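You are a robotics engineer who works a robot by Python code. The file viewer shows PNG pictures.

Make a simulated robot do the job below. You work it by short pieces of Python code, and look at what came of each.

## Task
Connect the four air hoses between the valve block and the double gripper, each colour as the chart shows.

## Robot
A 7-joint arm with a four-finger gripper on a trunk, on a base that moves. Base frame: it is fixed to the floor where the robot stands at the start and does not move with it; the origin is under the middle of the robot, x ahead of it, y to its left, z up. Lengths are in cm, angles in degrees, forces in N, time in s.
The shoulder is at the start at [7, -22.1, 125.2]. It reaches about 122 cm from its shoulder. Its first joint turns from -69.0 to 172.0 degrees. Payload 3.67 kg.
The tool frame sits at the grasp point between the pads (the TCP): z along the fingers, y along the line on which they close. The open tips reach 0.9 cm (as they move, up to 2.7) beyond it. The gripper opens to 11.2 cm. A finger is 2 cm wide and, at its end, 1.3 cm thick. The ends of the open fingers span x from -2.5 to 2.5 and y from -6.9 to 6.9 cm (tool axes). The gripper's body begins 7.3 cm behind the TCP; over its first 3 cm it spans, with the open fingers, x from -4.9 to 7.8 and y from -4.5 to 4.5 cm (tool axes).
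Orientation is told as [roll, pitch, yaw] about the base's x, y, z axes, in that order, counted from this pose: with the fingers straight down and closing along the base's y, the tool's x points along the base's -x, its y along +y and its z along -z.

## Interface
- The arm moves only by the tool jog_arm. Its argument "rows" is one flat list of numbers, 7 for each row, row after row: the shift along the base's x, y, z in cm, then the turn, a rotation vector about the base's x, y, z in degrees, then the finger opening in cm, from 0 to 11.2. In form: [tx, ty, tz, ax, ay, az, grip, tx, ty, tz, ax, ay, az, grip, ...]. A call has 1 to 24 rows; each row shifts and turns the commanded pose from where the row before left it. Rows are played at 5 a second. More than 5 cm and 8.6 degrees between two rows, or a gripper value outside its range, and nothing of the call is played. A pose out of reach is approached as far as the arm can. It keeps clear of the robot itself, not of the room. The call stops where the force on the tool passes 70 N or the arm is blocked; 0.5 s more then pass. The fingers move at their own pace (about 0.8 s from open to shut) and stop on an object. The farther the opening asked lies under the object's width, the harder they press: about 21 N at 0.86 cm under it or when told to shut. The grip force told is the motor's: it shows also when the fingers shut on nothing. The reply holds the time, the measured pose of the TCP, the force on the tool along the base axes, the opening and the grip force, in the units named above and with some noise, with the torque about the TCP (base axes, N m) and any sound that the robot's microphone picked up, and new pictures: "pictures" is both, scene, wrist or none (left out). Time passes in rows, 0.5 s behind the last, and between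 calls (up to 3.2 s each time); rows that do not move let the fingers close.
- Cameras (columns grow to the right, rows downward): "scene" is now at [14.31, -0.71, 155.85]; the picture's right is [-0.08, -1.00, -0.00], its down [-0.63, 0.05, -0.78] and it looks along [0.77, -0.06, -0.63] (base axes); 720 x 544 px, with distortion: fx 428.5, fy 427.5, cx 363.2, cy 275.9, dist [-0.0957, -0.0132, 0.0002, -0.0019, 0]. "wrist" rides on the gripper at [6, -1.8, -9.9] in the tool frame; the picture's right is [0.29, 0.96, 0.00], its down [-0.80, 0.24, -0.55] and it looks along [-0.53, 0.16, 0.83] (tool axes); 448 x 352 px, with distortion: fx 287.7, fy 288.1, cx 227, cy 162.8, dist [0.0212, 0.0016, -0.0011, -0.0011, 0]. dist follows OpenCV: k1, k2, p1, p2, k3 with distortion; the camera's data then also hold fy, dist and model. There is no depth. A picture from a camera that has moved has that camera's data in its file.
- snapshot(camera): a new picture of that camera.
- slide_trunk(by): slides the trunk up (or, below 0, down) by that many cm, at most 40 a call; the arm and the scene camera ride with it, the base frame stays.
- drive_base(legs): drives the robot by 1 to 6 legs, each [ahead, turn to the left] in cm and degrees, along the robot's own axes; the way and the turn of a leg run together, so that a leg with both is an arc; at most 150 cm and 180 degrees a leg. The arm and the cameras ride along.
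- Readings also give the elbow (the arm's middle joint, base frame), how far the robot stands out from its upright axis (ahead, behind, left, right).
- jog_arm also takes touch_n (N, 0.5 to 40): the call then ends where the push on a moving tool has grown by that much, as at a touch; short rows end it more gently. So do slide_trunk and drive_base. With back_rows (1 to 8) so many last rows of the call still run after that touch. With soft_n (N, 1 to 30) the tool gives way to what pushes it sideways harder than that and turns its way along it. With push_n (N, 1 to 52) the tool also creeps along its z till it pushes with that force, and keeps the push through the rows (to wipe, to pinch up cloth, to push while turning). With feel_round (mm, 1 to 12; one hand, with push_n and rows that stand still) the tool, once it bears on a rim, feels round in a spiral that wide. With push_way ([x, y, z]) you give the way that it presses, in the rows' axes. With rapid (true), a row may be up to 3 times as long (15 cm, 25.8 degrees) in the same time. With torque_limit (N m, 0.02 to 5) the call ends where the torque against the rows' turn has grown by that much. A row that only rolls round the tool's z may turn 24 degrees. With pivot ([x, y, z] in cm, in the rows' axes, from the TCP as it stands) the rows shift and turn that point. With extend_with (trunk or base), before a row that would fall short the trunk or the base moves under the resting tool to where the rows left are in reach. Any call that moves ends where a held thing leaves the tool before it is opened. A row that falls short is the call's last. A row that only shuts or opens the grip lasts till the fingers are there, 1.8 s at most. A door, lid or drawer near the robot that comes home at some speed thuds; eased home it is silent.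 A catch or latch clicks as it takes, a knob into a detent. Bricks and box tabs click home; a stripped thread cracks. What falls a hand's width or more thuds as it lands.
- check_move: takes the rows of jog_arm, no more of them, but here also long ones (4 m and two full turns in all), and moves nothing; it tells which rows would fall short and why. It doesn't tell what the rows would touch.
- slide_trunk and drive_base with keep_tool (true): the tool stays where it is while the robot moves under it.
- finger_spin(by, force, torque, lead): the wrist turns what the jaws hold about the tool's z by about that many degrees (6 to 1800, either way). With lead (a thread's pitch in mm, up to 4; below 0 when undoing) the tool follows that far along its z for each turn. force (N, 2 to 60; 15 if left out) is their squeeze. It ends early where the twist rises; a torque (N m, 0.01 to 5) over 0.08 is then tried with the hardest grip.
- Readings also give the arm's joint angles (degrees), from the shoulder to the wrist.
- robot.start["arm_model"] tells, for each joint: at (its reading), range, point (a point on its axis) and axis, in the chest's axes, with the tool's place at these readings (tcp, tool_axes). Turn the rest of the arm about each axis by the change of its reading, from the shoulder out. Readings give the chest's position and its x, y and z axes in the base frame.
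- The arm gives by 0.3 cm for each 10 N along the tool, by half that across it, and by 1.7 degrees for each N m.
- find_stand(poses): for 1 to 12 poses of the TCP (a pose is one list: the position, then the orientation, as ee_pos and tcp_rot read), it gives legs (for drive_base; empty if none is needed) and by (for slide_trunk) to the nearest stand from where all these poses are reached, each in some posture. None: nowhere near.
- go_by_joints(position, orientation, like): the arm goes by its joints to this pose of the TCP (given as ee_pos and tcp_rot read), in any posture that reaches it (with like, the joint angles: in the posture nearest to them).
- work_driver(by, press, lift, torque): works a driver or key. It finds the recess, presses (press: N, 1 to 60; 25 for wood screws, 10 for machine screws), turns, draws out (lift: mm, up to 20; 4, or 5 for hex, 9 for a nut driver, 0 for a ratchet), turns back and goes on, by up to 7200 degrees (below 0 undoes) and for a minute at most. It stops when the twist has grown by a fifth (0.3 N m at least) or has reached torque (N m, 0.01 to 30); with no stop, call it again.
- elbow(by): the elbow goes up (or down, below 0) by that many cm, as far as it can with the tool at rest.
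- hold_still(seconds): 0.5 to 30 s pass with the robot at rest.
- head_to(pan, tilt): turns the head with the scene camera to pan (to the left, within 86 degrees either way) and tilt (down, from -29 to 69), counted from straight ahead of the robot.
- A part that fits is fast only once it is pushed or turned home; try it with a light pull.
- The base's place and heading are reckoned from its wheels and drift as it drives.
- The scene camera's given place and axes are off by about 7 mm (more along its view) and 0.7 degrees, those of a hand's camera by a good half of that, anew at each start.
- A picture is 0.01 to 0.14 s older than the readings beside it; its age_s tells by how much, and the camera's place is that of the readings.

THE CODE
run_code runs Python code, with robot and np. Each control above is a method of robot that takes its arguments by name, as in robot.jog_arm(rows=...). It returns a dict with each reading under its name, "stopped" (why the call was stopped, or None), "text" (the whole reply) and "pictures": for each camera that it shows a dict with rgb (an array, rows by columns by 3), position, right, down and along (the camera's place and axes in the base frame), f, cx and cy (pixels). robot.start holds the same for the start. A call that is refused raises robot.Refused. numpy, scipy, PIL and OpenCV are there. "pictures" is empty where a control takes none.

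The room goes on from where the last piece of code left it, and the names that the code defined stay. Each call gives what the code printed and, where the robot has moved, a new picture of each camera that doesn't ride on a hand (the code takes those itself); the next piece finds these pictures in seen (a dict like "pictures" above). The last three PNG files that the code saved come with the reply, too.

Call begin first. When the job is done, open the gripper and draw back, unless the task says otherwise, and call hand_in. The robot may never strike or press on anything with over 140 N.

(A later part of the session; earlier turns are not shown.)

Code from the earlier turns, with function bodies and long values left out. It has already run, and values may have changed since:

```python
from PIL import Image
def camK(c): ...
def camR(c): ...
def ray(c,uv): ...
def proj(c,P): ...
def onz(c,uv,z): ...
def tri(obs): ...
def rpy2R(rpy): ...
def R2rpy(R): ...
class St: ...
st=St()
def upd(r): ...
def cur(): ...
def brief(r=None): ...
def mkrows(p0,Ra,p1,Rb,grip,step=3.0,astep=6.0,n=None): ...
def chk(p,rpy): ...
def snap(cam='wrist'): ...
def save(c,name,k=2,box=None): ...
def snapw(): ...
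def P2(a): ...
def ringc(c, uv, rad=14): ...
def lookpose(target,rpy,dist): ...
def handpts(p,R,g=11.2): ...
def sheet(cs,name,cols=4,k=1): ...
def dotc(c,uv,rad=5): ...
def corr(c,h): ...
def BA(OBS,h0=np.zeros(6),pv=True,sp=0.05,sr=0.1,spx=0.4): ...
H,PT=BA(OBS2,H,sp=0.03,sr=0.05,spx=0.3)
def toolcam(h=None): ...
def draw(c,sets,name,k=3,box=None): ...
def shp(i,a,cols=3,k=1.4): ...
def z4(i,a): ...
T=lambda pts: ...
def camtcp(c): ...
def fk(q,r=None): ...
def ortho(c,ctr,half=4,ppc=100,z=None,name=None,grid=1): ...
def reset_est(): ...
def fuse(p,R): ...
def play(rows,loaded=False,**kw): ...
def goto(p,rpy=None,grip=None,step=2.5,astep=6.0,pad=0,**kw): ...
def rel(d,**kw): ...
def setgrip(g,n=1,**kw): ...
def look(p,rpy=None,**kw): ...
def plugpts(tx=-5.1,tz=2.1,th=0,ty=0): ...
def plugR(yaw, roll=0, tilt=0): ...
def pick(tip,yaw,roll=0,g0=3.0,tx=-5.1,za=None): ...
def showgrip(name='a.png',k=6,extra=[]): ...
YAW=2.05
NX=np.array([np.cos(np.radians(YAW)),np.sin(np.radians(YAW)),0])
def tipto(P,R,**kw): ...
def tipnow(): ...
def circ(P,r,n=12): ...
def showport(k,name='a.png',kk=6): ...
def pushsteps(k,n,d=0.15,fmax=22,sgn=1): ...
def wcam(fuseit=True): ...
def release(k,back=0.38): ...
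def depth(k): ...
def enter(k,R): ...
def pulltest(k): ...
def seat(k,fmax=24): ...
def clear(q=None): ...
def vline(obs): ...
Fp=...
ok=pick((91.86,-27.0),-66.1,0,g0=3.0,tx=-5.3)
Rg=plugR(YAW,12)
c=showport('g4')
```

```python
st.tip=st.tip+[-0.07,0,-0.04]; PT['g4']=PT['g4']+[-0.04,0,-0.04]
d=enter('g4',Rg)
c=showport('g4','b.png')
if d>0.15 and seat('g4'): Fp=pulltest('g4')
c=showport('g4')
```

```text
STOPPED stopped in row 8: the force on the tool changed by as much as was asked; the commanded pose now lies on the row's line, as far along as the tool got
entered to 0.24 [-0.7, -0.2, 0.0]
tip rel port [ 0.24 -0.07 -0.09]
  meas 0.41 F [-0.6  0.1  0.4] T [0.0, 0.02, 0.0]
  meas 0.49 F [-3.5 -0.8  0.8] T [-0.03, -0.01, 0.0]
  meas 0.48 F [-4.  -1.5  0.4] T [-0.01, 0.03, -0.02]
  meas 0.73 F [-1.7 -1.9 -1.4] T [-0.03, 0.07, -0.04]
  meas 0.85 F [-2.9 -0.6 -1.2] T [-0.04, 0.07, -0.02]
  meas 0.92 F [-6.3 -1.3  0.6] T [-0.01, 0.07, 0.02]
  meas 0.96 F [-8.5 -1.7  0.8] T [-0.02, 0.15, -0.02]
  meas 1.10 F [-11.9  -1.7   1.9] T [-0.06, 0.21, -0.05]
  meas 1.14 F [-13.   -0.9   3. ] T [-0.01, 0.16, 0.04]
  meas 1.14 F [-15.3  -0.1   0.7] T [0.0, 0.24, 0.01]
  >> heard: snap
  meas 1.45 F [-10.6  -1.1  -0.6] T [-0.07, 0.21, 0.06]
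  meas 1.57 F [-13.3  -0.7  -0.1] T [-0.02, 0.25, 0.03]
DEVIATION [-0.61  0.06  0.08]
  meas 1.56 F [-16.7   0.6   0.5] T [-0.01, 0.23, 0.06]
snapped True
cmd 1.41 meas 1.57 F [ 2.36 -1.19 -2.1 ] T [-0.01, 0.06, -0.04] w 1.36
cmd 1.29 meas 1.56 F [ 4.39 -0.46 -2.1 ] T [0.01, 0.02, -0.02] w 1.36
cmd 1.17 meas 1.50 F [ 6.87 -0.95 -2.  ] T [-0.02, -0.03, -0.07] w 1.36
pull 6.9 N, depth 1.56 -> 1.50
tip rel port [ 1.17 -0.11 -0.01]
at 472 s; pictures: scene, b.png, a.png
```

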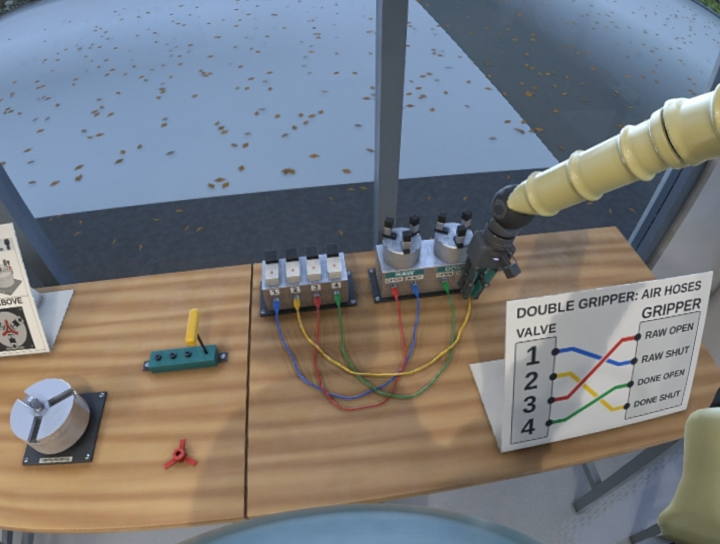

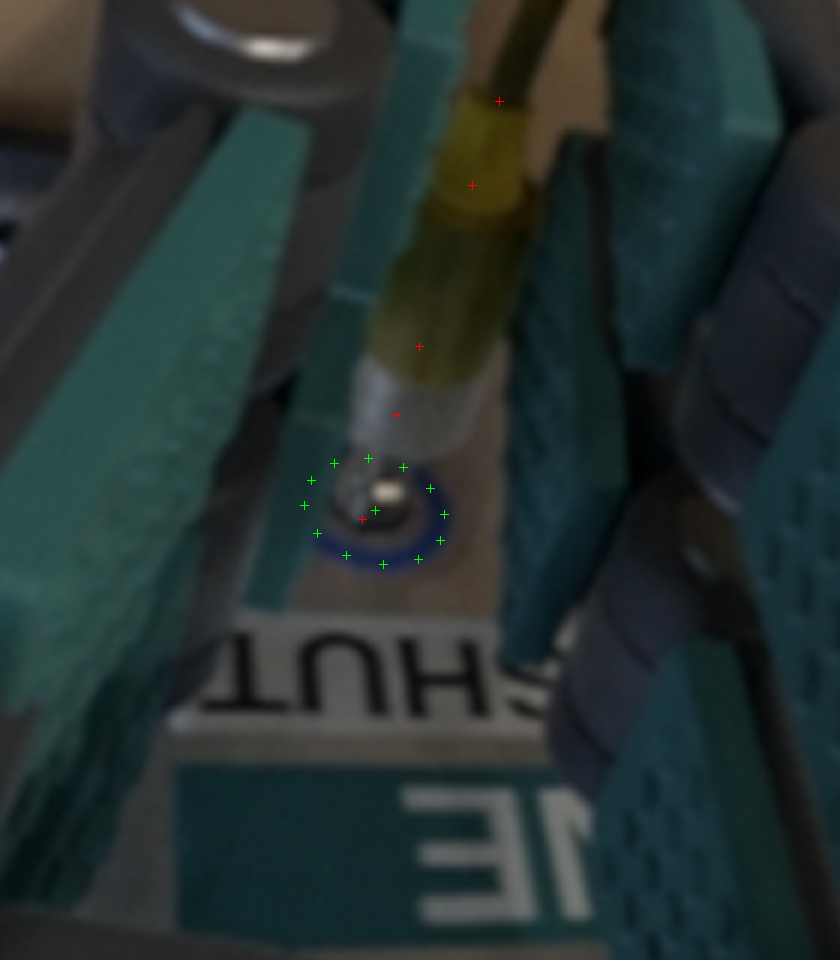

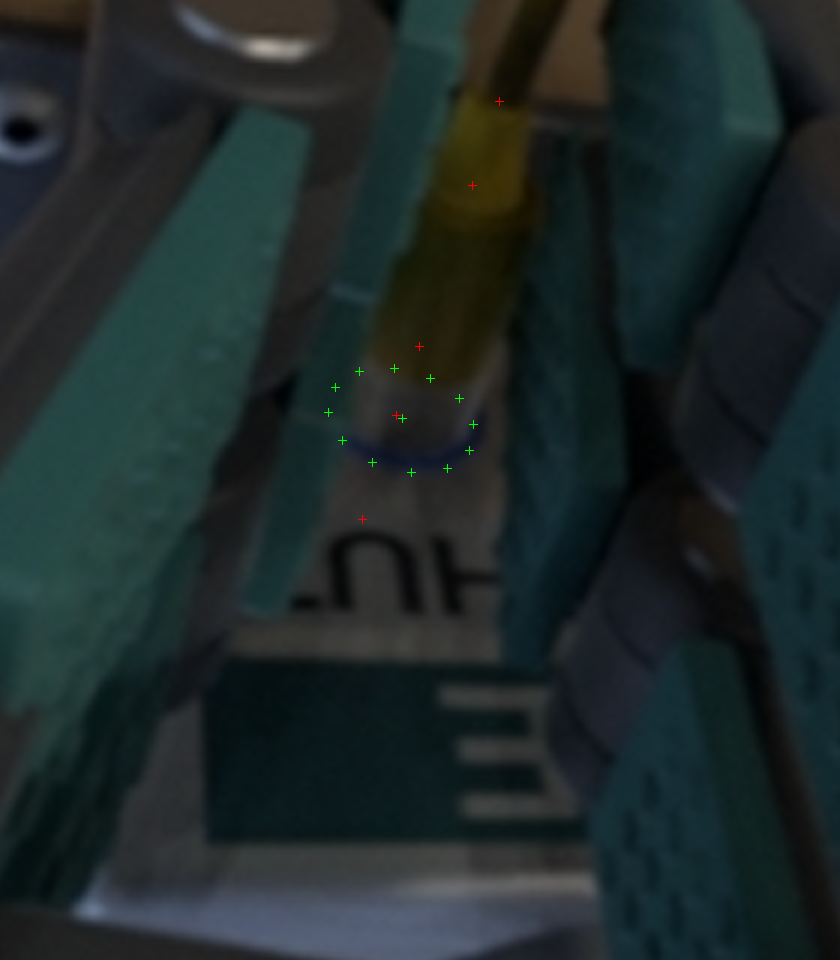

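```python
release('g4',0.033*Fp)
goto([89,-8,104],plugR(0),grip=8); print(clear())
cg=look([88,1,106],plugR(-15),grip=11.2); print(clear())
cv_=look([87,29,102],plugR(-15))
ims=[draw(cg,[],None,4,(80,60,380,260)),draw(cv_,[],None,4,(80,60,380,260))]
Image.fromarray(ims[0]).save('a.png'); Image.fromarray(ims[1]).save('b.png')
```

```text
F before release [2.6, 0.3, -0.6]
t 474.9 pos [91.75, -10.05, 96.48] rot [12.3, -0.1, 2.1] F [-1.4, 0.3, -0.4] T [-0.01, 0.0, -0.01] w 2.57 gf 0.1 
   q [123.6, 39.6, 18.8, 99.8, -45.7, -37.4, 17.1] elb [61.75, -30.12, 152.58] STOP: None []
clear: upper 41.0 fore 18.3 wrist 17.8 hand 8.6
clear: upper 41.5 fore 20.1 wrist 19.6 hand 11.7
at 481 s; pictures: scene, a.png, b.png
```

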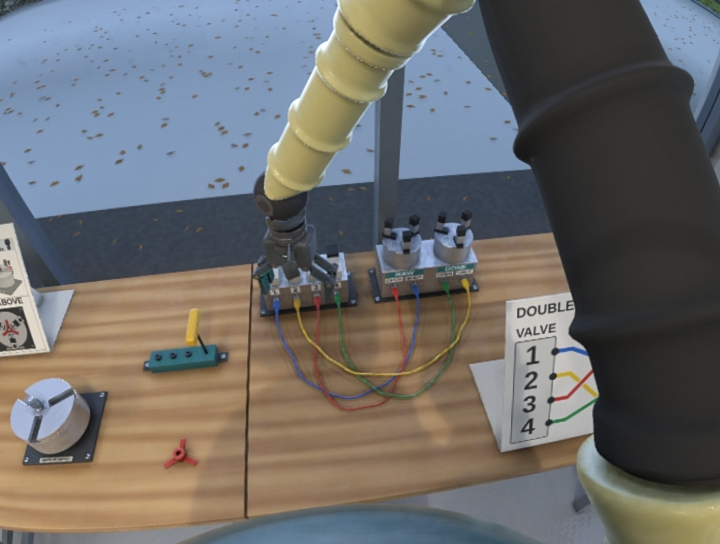

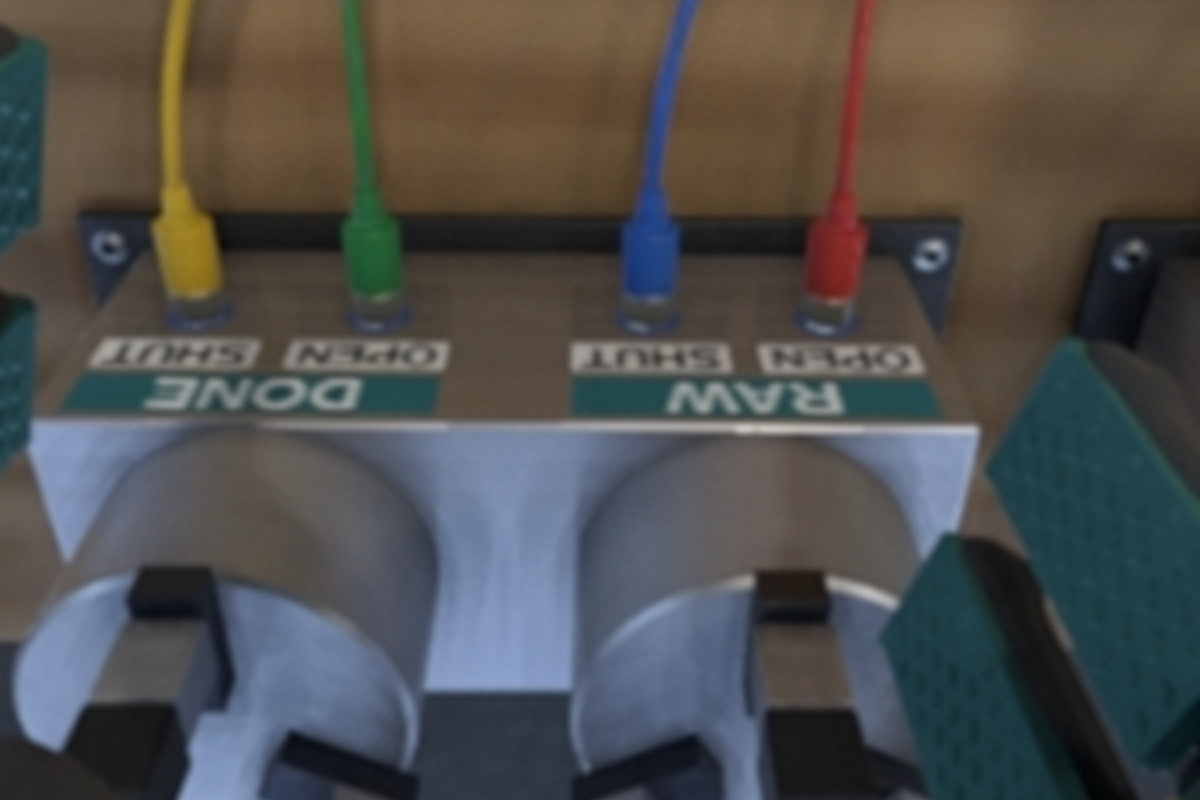

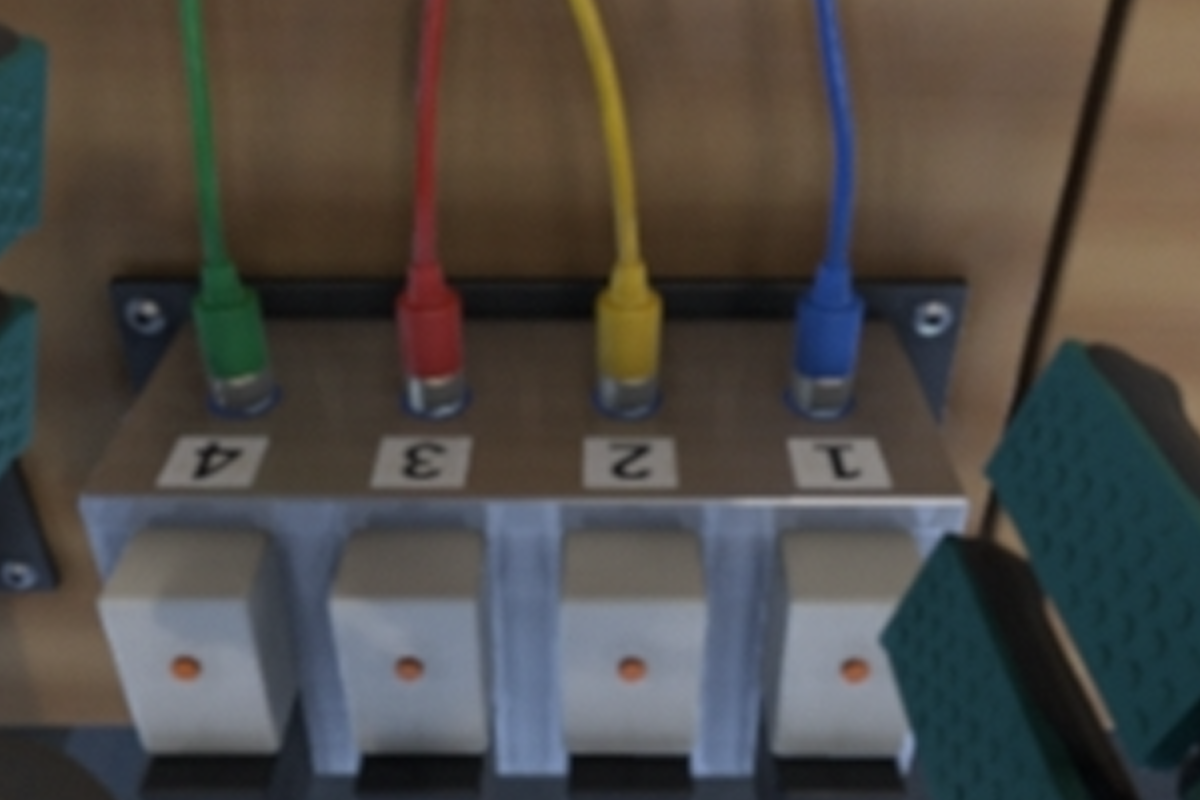

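```python
goto([80,32,120],plugR(0)); goto([68,50,127],plugR(0)); 
o=upd(robot.elbow(by=-10)); o=upd(robot.hold_still(seconds=2)); brief()
sc=snap('scene'); save(sc,'a.png',3,(230,190,720,470))
```

```text
t 488.9 pos [68.0, 50.02, 127.07] rot [0.0, 0.0, -0.1] F [-0.1, -1.1, 0.3] T [0.02, 0.02, -0.03] w 11.17 gf 0.1 
   q [131.9, 0.3, 70.7, 105.2, -50.5, -65.9, 89.7] elb [64.97, 5.48, 166.66] STOP: None []
at 489 s; pictures: scene, a.png
```

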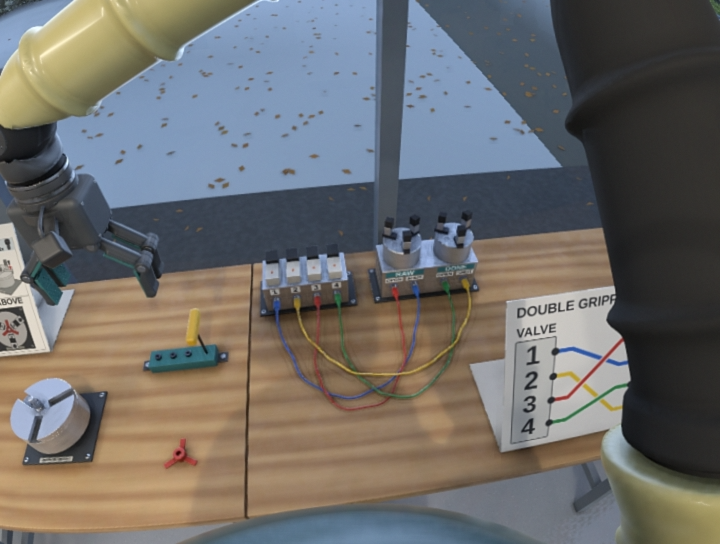

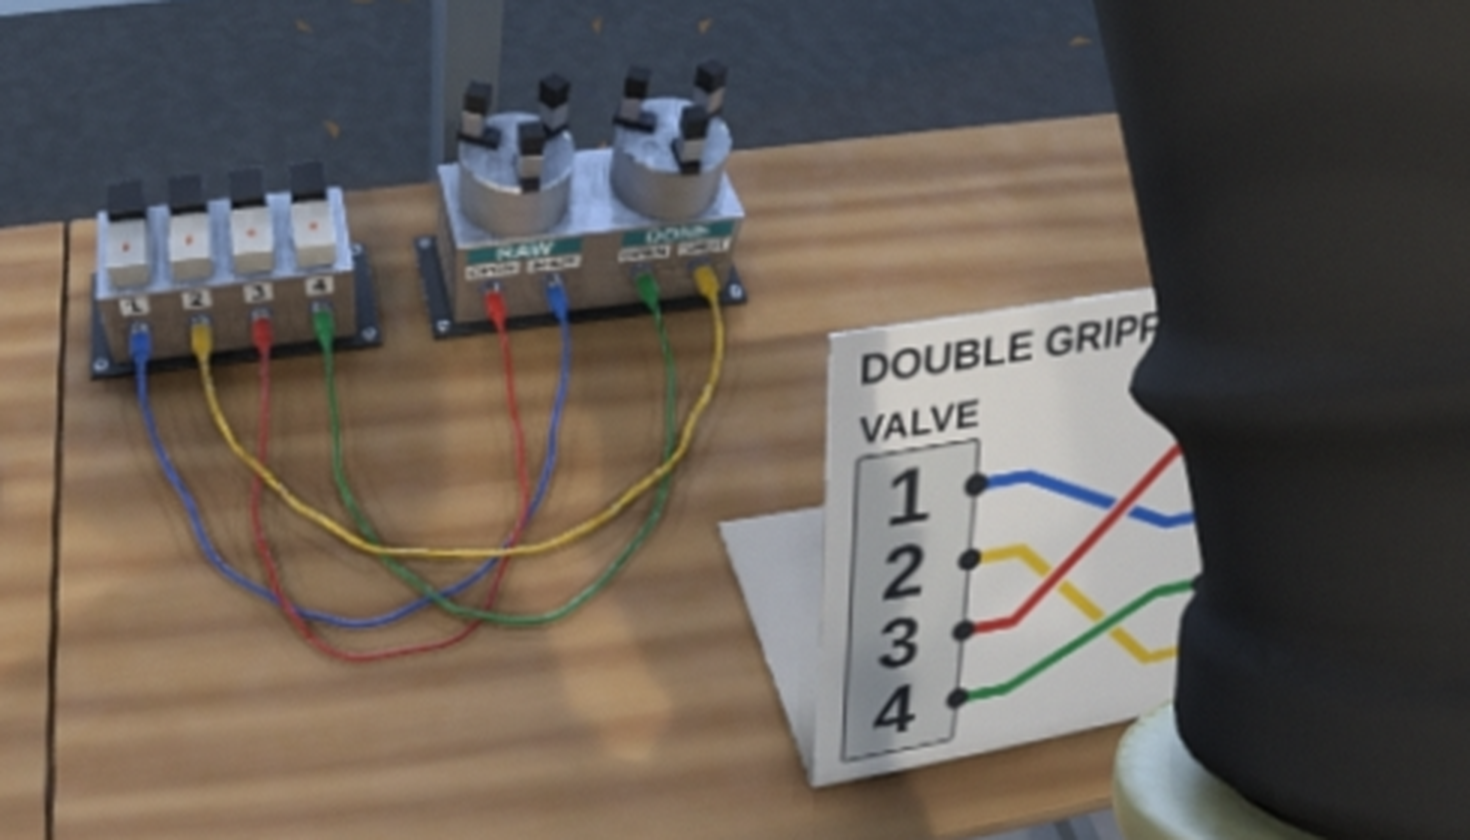

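Request:
hand_in()

```text
Handed in.
```

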